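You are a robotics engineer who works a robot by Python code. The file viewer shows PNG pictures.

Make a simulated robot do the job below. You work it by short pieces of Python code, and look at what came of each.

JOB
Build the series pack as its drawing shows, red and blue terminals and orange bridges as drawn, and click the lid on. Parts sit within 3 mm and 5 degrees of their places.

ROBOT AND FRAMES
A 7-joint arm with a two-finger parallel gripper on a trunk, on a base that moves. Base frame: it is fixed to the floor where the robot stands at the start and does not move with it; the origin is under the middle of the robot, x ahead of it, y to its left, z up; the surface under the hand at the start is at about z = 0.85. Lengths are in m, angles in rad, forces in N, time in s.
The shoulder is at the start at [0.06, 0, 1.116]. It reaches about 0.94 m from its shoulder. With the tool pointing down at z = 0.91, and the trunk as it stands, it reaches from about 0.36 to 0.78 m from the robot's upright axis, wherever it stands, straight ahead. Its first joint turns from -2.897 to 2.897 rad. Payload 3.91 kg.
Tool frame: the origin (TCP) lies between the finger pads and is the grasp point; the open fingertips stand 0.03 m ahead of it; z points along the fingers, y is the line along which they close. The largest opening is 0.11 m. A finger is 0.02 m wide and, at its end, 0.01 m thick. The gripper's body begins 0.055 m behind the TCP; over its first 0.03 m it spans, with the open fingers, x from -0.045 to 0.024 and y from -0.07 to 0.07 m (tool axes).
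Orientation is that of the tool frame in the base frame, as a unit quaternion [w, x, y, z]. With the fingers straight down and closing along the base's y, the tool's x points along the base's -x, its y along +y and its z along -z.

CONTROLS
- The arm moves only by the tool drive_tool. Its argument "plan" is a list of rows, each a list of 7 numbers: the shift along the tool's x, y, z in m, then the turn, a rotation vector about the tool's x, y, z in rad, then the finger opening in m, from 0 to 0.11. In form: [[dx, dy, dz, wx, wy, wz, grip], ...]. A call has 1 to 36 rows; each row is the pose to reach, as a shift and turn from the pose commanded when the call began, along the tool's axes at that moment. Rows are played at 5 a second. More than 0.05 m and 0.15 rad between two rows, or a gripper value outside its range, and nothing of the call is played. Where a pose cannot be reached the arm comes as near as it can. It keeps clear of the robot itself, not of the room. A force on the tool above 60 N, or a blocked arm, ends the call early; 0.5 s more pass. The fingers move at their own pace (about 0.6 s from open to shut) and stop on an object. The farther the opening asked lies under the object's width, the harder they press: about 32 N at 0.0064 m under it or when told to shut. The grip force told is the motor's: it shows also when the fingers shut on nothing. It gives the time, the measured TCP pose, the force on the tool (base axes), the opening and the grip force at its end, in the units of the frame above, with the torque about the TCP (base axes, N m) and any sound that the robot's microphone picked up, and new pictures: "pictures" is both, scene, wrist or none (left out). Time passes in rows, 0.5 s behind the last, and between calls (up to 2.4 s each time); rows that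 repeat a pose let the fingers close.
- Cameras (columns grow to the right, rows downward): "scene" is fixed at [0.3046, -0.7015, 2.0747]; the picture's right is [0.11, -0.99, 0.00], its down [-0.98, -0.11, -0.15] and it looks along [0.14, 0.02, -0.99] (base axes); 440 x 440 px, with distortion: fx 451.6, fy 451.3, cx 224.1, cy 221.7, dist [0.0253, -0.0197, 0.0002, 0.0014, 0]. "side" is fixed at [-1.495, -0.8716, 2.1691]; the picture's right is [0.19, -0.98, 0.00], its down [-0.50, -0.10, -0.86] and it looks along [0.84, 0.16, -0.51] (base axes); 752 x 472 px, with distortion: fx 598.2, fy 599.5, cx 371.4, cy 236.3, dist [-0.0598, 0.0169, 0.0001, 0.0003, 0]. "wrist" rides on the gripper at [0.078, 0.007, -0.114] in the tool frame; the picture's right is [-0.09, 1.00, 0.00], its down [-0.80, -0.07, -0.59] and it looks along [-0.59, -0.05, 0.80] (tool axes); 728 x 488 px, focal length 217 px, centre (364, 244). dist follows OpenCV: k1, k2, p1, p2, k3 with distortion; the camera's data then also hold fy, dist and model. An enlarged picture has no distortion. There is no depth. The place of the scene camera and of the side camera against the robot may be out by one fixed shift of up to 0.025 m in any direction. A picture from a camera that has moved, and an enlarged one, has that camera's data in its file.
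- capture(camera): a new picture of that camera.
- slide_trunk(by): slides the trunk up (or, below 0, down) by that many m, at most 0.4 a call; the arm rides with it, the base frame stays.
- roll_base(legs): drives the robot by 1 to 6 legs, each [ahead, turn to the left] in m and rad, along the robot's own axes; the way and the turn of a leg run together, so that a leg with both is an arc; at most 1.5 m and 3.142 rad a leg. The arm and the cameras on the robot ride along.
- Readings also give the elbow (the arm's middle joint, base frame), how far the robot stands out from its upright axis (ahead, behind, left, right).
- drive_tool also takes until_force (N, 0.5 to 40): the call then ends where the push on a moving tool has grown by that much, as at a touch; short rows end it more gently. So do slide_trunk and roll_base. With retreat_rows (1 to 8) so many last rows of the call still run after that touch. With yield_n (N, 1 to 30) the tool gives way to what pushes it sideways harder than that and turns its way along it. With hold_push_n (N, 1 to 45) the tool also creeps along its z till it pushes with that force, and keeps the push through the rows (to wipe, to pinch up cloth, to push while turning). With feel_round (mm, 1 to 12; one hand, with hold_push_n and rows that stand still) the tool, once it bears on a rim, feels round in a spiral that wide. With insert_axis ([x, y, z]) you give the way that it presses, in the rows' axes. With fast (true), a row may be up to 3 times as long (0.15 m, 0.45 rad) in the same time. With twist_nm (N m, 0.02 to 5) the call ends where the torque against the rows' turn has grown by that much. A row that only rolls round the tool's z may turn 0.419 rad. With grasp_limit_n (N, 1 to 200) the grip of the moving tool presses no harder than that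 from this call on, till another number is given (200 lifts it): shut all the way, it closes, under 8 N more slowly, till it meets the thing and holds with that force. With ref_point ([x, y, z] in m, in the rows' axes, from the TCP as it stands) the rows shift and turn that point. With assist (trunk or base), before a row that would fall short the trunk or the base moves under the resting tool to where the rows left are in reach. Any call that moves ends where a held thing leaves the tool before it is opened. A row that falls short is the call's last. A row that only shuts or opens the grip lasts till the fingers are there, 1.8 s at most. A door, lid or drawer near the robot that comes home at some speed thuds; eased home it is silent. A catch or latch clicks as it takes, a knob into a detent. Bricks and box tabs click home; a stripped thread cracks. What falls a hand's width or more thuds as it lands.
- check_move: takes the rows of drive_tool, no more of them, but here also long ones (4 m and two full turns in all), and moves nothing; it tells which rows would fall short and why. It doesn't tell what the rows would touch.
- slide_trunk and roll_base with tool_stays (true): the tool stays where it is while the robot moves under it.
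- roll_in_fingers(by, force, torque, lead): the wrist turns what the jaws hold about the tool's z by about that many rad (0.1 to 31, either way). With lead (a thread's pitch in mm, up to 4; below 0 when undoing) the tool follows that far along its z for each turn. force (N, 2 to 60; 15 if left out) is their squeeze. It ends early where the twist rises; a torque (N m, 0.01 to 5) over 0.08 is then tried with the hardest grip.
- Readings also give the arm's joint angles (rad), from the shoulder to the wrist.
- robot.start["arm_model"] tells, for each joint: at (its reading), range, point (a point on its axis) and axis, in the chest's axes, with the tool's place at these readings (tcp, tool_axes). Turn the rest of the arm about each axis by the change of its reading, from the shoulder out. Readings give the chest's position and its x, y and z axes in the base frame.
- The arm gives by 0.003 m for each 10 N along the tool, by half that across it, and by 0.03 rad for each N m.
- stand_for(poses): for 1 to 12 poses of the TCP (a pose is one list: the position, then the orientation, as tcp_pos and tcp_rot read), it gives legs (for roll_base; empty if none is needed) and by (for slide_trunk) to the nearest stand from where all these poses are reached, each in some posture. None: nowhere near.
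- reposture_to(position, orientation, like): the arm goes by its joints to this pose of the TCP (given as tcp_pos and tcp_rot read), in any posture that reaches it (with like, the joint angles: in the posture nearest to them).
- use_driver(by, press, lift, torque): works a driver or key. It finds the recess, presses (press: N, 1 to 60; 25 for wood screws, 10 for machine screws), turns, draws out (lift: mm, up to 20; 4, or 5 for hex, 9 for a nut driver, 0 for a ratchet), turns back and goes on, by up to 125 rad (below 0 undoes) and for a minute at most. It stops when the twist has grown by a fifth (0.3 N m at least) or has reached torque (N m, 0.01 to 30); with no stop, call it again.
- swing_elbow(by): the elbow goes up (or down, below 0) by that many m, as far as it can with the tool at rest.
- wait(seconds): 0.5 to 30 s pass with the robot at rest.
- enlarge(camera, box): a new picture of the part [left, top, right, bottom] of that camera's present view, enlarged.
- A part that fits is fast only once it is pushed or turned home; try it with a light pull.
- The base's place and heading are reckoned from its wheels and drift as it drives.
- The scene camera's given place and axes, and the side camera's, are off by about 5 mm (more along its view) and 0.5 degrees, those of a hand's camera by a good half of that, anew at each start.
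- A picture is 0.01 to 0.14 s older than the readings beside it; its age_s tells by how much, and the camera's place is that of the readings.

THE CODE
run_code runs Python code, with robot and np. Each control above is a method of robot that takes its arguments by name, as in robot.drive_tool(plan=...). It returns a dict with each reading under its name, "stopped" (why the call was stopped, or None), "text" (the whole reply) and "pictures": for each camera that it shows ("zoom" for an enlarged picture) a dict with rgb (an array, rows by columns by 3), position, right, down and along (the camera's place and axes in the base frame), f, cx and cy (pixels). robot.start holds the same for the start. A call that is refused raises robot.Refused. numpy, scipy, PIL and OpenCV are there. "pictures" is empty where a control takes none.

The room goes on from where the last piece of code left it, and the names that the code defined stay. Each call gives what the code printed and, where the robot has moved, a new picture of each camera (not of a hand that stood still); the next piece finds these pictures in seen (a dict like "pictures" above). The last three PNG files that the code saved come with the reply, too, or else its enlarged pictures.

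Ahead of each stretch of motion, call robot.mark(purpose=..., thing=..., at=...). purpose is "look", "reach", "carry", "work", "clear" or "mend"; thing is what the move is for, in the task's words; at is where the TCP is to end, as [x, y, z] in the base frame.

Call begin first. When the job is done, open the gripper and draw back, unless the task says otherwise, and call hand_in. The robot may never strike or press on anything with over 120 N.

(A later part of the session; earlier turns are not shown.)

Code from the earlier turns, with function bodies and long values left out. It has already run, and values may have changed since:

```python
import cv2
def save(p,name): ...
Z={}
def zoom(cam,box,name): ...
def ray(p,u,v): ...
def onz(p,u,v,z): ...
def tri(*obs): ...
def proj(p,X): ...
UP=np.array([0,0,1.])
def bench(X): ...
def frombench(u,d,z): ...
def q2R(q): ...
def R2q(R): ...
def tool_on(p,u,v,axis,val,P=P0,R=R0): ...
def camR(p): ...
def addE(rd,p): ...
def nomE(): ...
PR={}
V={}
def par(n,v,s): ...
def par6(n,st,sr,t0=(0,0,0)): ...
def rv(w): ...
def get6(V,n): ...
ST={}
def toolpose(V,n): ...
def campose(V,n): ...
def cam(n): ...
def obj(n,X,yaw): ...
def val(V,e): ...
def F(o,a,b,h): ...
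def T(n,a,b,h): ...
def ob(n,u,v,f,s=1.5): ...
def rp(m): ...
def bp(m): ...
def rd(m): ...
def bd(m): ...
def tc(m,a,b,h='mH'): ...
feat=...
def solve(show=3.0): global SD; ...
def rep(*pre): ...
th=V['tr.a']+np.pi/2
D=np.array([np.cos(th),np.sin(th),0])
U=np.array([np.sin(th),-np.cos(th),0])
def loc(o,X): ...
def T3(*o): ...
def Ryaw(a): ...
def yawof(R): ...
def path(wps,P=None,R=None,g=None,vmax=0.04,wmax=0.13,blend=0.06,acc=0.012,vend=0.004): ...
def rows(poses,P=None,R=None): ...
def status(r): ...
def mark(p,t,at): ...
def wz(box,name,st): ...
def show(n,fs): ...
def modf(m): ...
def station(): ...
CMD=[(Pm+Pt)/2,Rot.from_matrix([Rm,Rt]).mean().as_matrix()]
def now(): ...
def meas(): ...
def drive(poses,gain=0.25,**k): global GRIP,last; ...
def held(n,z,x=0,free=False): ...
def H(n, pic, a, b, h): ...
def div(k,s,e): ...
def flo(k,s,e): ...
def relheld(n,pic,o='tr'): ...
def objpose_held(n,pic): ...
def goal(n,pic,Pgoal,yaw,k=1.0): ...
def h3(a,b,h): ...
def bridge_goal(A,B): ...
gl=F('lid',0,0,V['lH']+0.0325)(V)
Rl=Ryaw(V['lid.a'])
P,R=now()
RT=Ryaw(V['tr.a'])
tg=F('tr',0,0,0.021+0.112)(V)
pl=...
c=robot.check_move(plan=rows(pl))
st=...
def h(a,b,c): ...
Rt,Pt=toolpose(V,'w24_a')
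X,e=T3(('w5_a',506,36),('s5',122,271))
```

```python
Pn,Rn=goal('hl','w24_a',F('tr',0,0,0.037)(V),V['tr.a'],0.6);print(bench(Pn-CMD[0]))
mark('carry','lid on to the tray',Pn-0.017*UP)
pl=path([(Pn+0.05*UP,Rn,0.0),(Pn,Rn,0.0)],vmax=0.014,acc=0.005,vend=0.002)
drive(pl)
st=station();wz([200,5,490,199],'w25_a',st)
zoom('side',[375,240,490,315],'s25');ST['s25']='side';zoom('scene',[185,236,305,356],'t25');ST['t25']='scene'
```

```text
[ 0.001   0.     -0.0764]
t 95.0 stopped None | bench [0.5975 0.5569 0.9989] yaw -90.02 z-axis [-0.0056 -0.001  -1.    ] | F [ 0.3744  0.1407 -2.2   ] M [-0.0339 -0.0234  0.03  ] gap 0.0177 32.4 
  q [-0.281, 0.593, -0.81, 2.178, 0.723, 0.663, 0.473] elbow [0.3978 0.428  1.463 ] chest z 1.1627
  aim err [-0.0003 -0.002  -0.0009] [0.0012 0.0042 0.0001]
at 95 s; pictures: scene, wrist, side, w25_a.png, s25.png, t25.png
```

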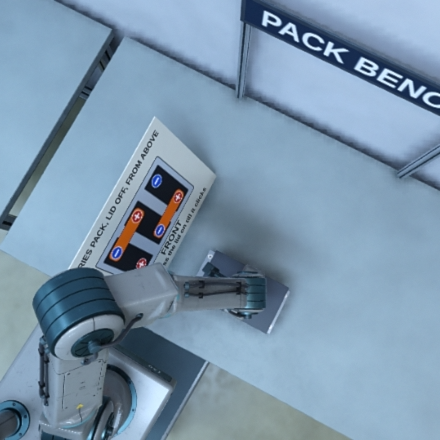

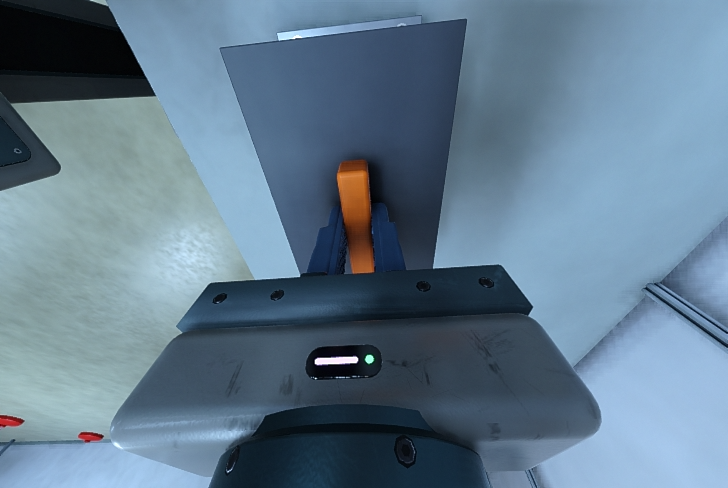

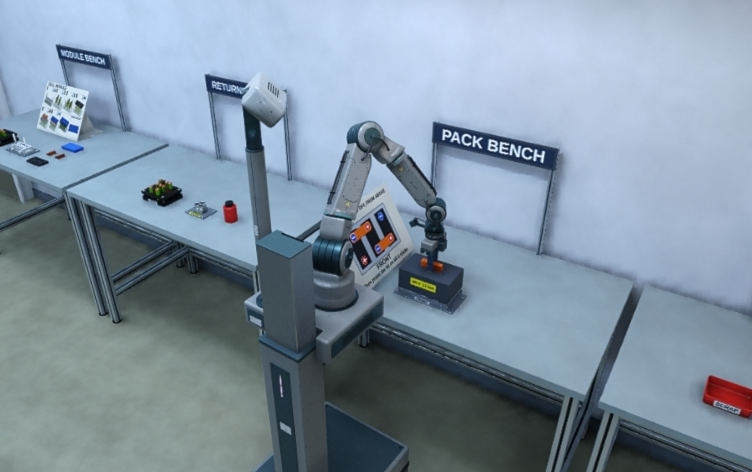

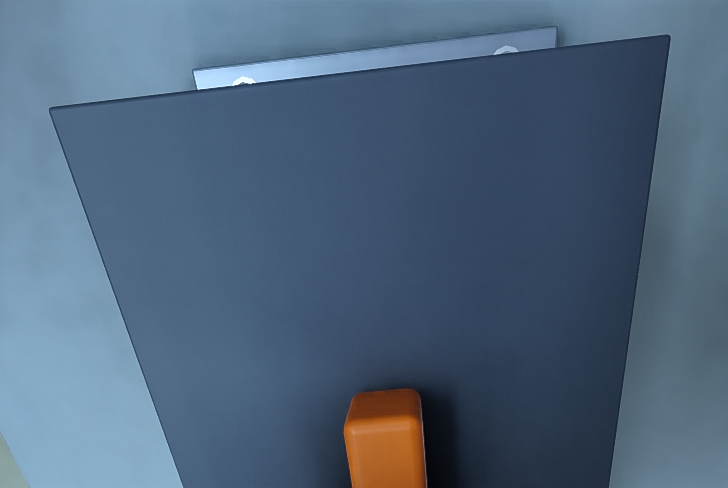

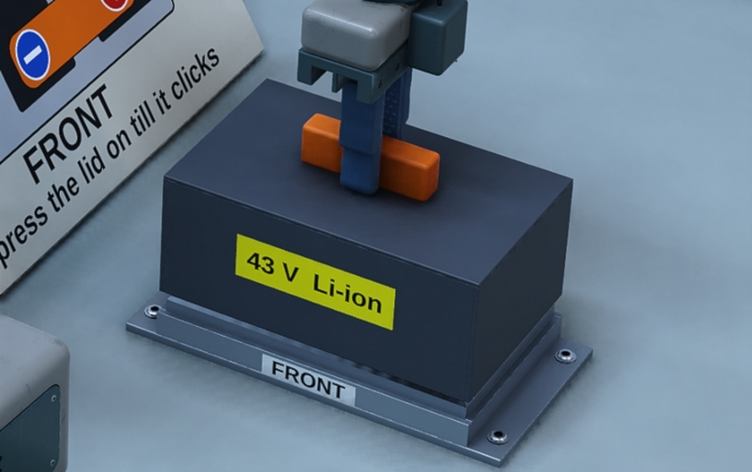

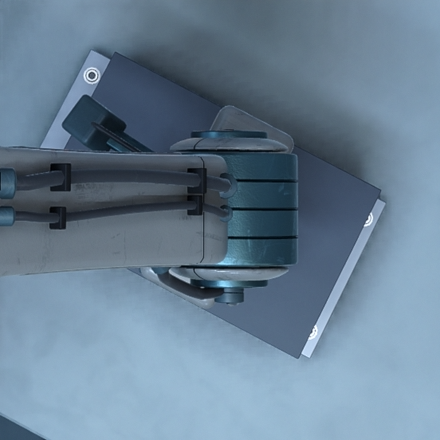

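```python
def h(a,b,c): return H('hl','w25_a',a,b,c)
for a in [('w25_a',49,109,h('-lL','-lW','lH')),('w25_a',670,35,h('-lL','lW','lH')),('w25_a',193,70,F('tr','-px','-py','ph')),('w25_a',557,26.5,F('tr','-px','py','ph')),
('s25',164,175,h('-lL','-lW','lH')),('s25',268,78,h('-lL','lW','lH')),('s25',573,178,h('lL','lW','lH')),('s25',479,284,h('lL','-lW','lH')),('s25',160,290,h('-lL','-lW',0)),('s25',470,404,h('lL','-lW',0)),
('s25',153,309.5,feat['tray screw FL']),('s25',566,354,feat['tray screw BR']),('s25',498,435,feat['tray screw FR']),
('t25',115,51,h('-lL','lW','lH')),('t25',382,189,h('lL','lW','lH')),('t25',298,359,h('lL','-lW','lH')),('t25',91.5,75.5,feat['tray screw BL'])]: ob(*a)
solve();rep('st25','hl');relheld('hl','w25_a')
Rt,Pt=toolpose(V,'w25_a');print('tool fit',bench(Pt),'read',bench(meas()[0]),'cmd',bench(CMD[0]))
o,d=ray(cam('s25'),469,421);o=loc('tr',o);d=loc('tr',d+F('tr',0,0,0)(V));print('ledge corner',o+d*(-0.0617-o[1])/d[1])
```

```text
rms 0.5235208146710298
 off 17 s_br [412. 399.] [-1.5338  2.9583]
st25.tx=0.0009(0.0004) st25.rx=0.0013(0.0017) st25.ty=0.0002(0.0004) st25.ry=-0.0005(0.0018) st25.tz=0.0003(0.0005) st25.rz=-0.0001(0.0016)
hl.tx=0.0008(0.0004) hl.rx=-0.0022(0.0045) hl.ty=0.0003(0.0003) hl.ry=-0.0051(0.0033) hl.tz=0.1120(0.0008) hl.rz=-0.0018(0.0018)
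bottom centre in tr [ 0.0001 -0.0003  0.0363] long axis [ 1.      0.0013 -0.0011] up [ 0.0011 -0.0022  1.    ]
tool fit [0.5984 0.5583 0.9978] read [0.5975 0.5569 0.9989] cmd [0.5977 0.5584 0.9996]
ledge corner [ 0.1007 -0.0617  0.023 ]
at 95 s; pictures: none, as the robot has not moved
```

```python
Pn,Rn=goal('hl','w25_a',F('tr',0,0,0.022)(V),V['tr.a'],0.5);print(bench(Pn-CMD[0]))
mark('work','press the lid on till it clicks',Pn)
pl=[(Pn+h_*UP,Rn,0.0) for h_ in (0.0115,0.009,0.007,0.005,0.003,0.001,-0.001,-0.003,-0.005,-0.007,-0.009,-0.011,-0.013)]
drive(pl,until_force=32)
st=station();wz([200,5,490,199],'w26_a',st)
zoom('side',[375,240,490,315],'s26');ST['s26']='side'
```

```text
[-0.0002  0.0005 -0.0143]
t 98.4 stopped stopped in row 13: the force on the tool changed by as much as was asked; the commanded pose now lies on the row's line, as far along as the tool got | bench [0.5989 0.5579 0.9844] yaw -90.02 z-axis [-0.0056 -0.001  -1.    ] | F [-2.4784 -3.9227  0.6   ] M [-0.0959 -0.0574 -0.1   ] gap 0.0177 32.0 
  q [-0.248, 0.62, -0.768, 2.18, 0.756, 0.634, 0.445] elbow [0.406  0.4363 1.4558] chest z 1.1615
  >> heard: snap
  >> stopped in row 13: the force on the tool changed by as much as was asked; the commanded pose now lies on the row's line, as far along as the tool got
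  aim err [ 0.0014 -0.001   0.0121] [0.002  0.0037 0.0007]
  (commanded pose taken from the reading)
at 98 s; pictures: scene, wrist, side, w26_a.png, s26.png
```

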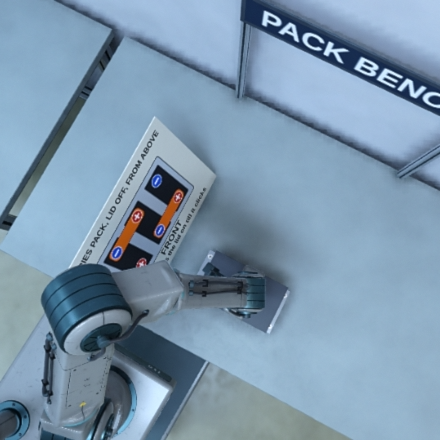

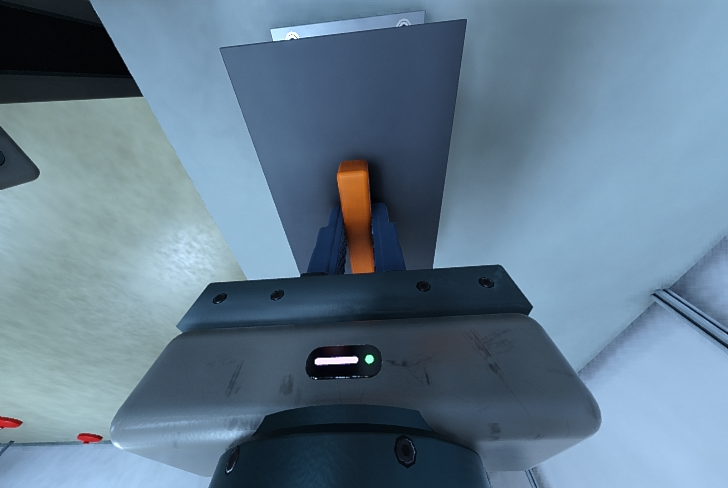

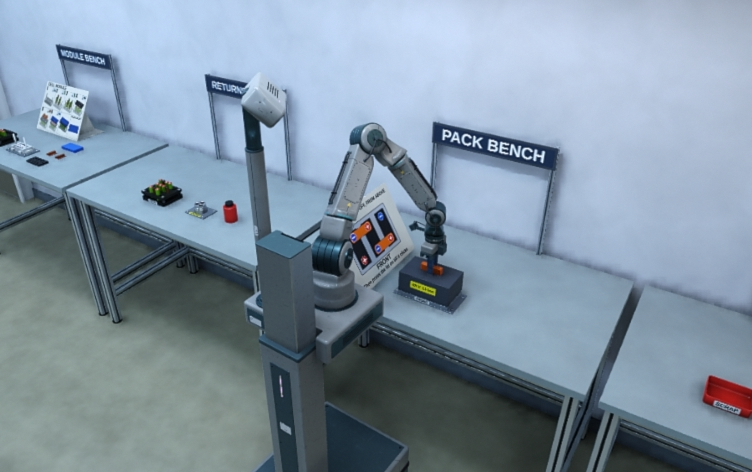

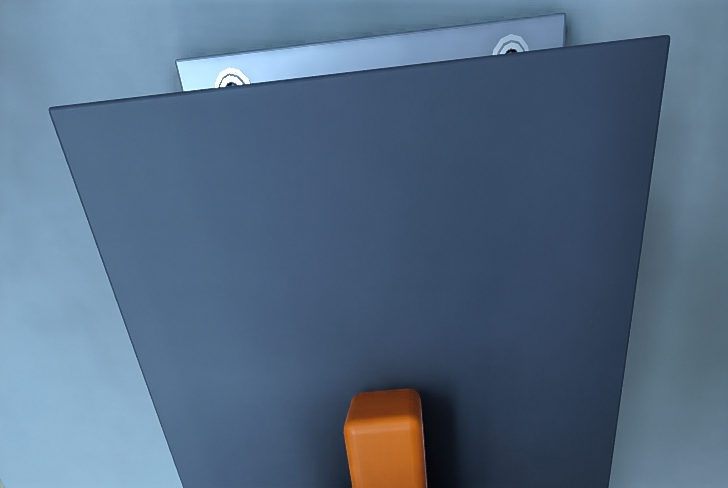

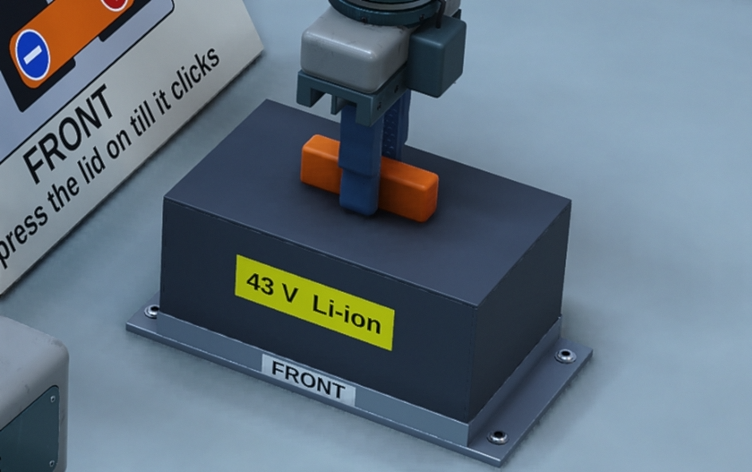

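```python
P,R=now();off=-0.0003*U-0.0005*D
mark('work','check the lid with a light pull',P)
drive([(P+off+h_*UP,R,0.0) for h_ in (0.001,0.002,0.0027,0.0027,0.0027)],gain=0)
zoom('side',[375,240,490,315],'s27');ST['s27']='side'
a,b=[cv2.cvtColor(Z[n]['rgb'][245:355,225:405],cv2.COLOR_RGB2GRAY).astype('f') for n in('s26','s27')];print('label shift px',cv2.phaseCorrelate(a,b))
```

```text
t 99.4 stopped None | bench [0.5989 0.5579 0.9844] yaw -90.02 z-axis [-0.0056 -0.001  -1.    ] | F [ 1.1239 -0.4322 -7.    ] M [-0.0445  0.0046  0.01  ] gap 0.0177 32.3 
  q [-0.248, 0.618, -0.768, 2.182, 0.756, 0.632, 0.445] elbow [0.4034 0.4331 1.4554] chest z 1.1618
  >> mean force: [-0.58, -0.27, -6.0]
  aim err [ 0.0003  0.0005 -0.0027] [0. 0. 0.]
label shift px ((-0.013984843886362341, 0.005299931802952074), 0.98978212568495)
at 99 s; pictures: scene, wrist, side, s27.png
```

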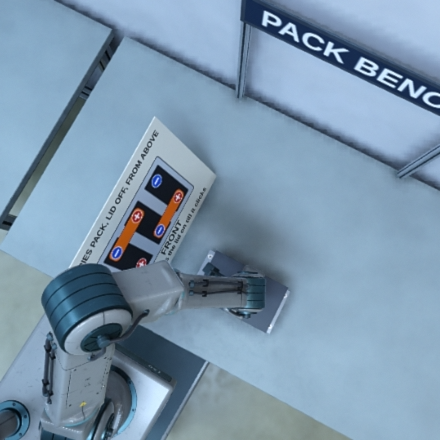

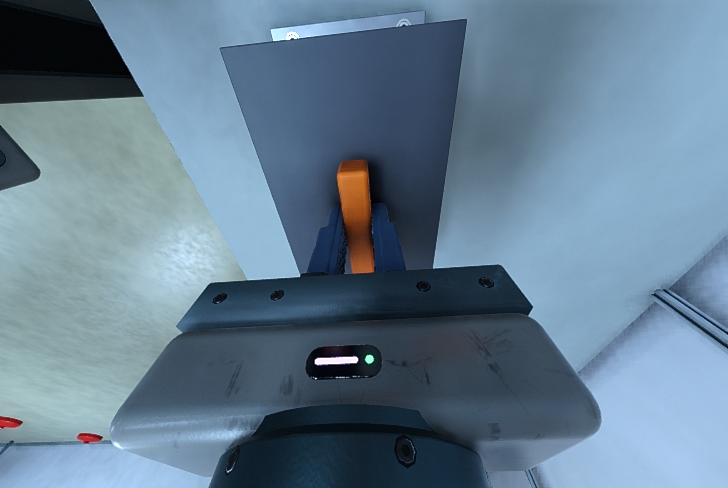

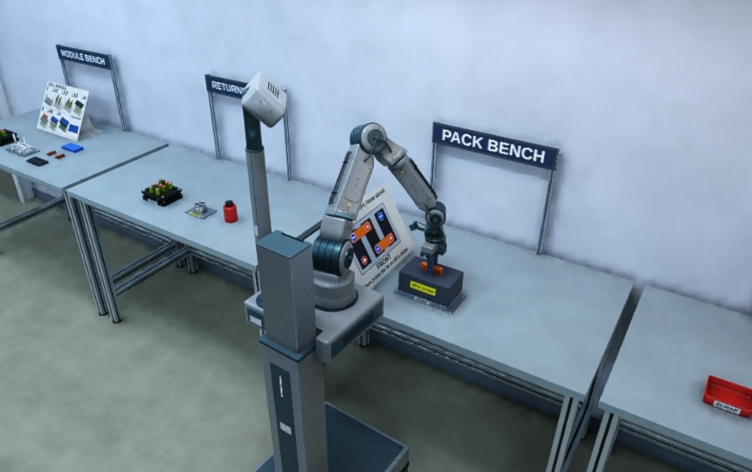

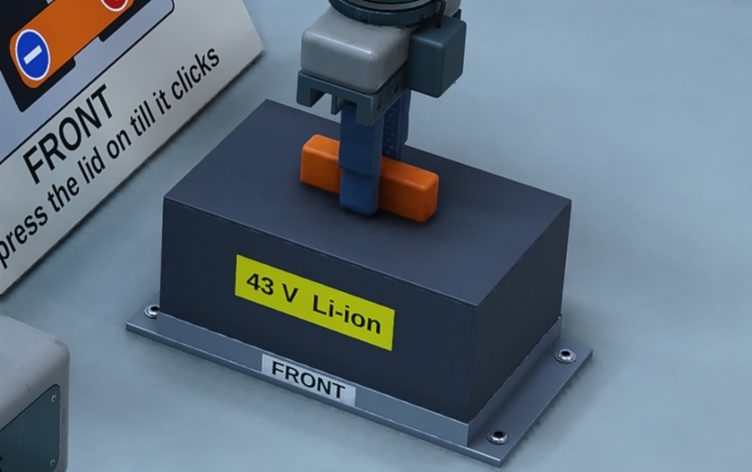

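```python
P,R=now();end=P+0.15*UP
mark('clear','lid',end)
P1=P-0.002*UP
drive([(P1,R,0.05),(P1,R,0.06)]+path([(end,R,0.10)],P=P1,R=R,g=0.06,vmax=0.035))
zoom('side',[375,240,490,315],'s28')
a,b=[cv2.cvtColor(Z[n]['rgb'][245:355,225:405],cv2.COLOR_RGB2GRAY).astype('f') for n in('s26','s28')];print('label shift px',cv2.phaseCorrelate(a,b))
zoom('scene',[130,95,240,205],'t_edge3')
a,b=[cv2.cvtColor(Z[n]['rgb'][230:430,0:280],cv2.COLOR_RGB2GRAY).astype('f') for n in('t_edge','t_edge3')];print('board shift px',cv2.phaseCorrelate(a,b))
```

```text
t 101.9 stopped None | bench [0.5971 0.559  1.1321] yaw -90.43 z-axis [-0.0016  0.0011 -1.    ] | F [-0.6559  0.6081 -0.3   ] M [-0.007   0.0187 -0.01  ] gap 0.1003 0.1 
  q [-0.553, 0.351, -1.105, 2.065, 0.387, 0.949, 0.763] elbow [0.386  0.3383 1.5133] chest z 1.1621
  aim err [-0.0015  0.0016 -0.005 ] [ 0.0021 -0.0039 -0.0072]
label shift px ((-0.01132764025297206, 0.01576043372339342), 0.9993829617676911)
board shift px ((-0.06548685485554984, -0.2845142371158431), 0.9882846009069018)
at 102 s; pictures: scene, wrist, side, s28.png, t_edge3.png
```

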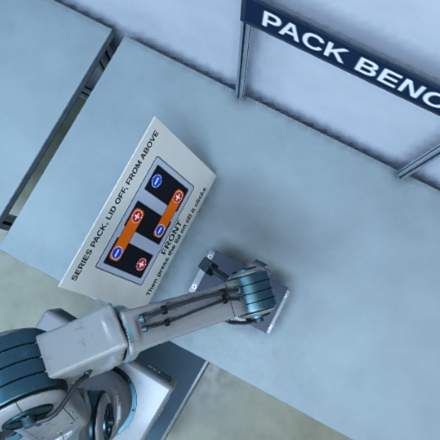

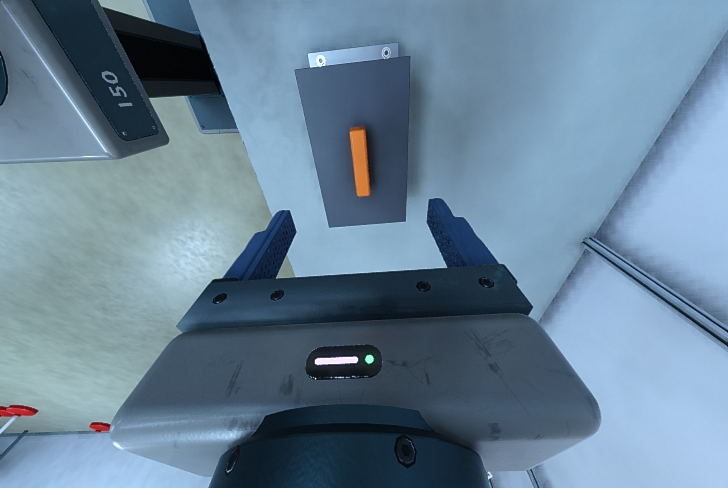

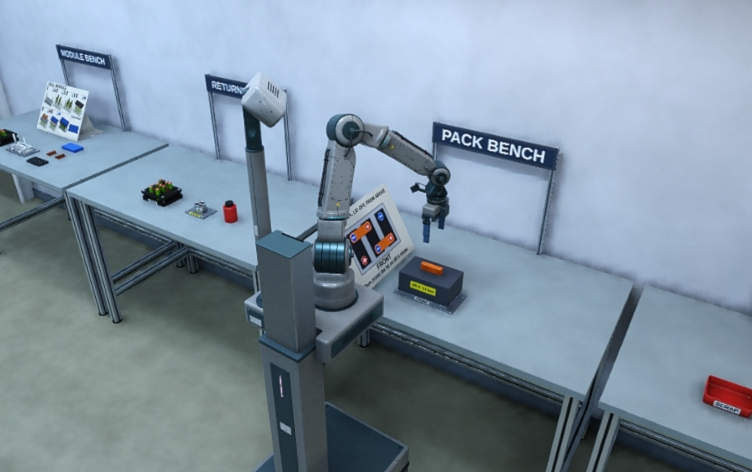

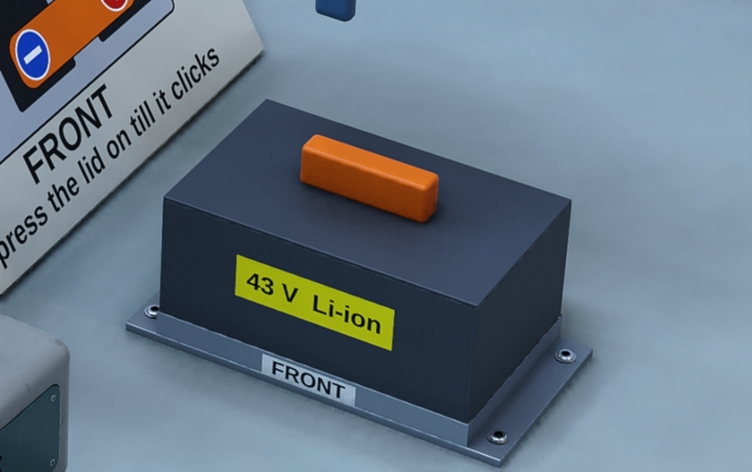

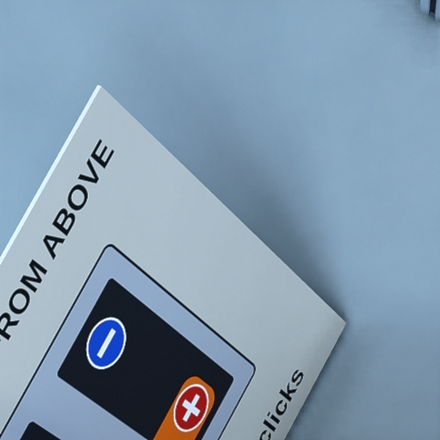

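Request:
hand_in()

```text
Handed in.
```

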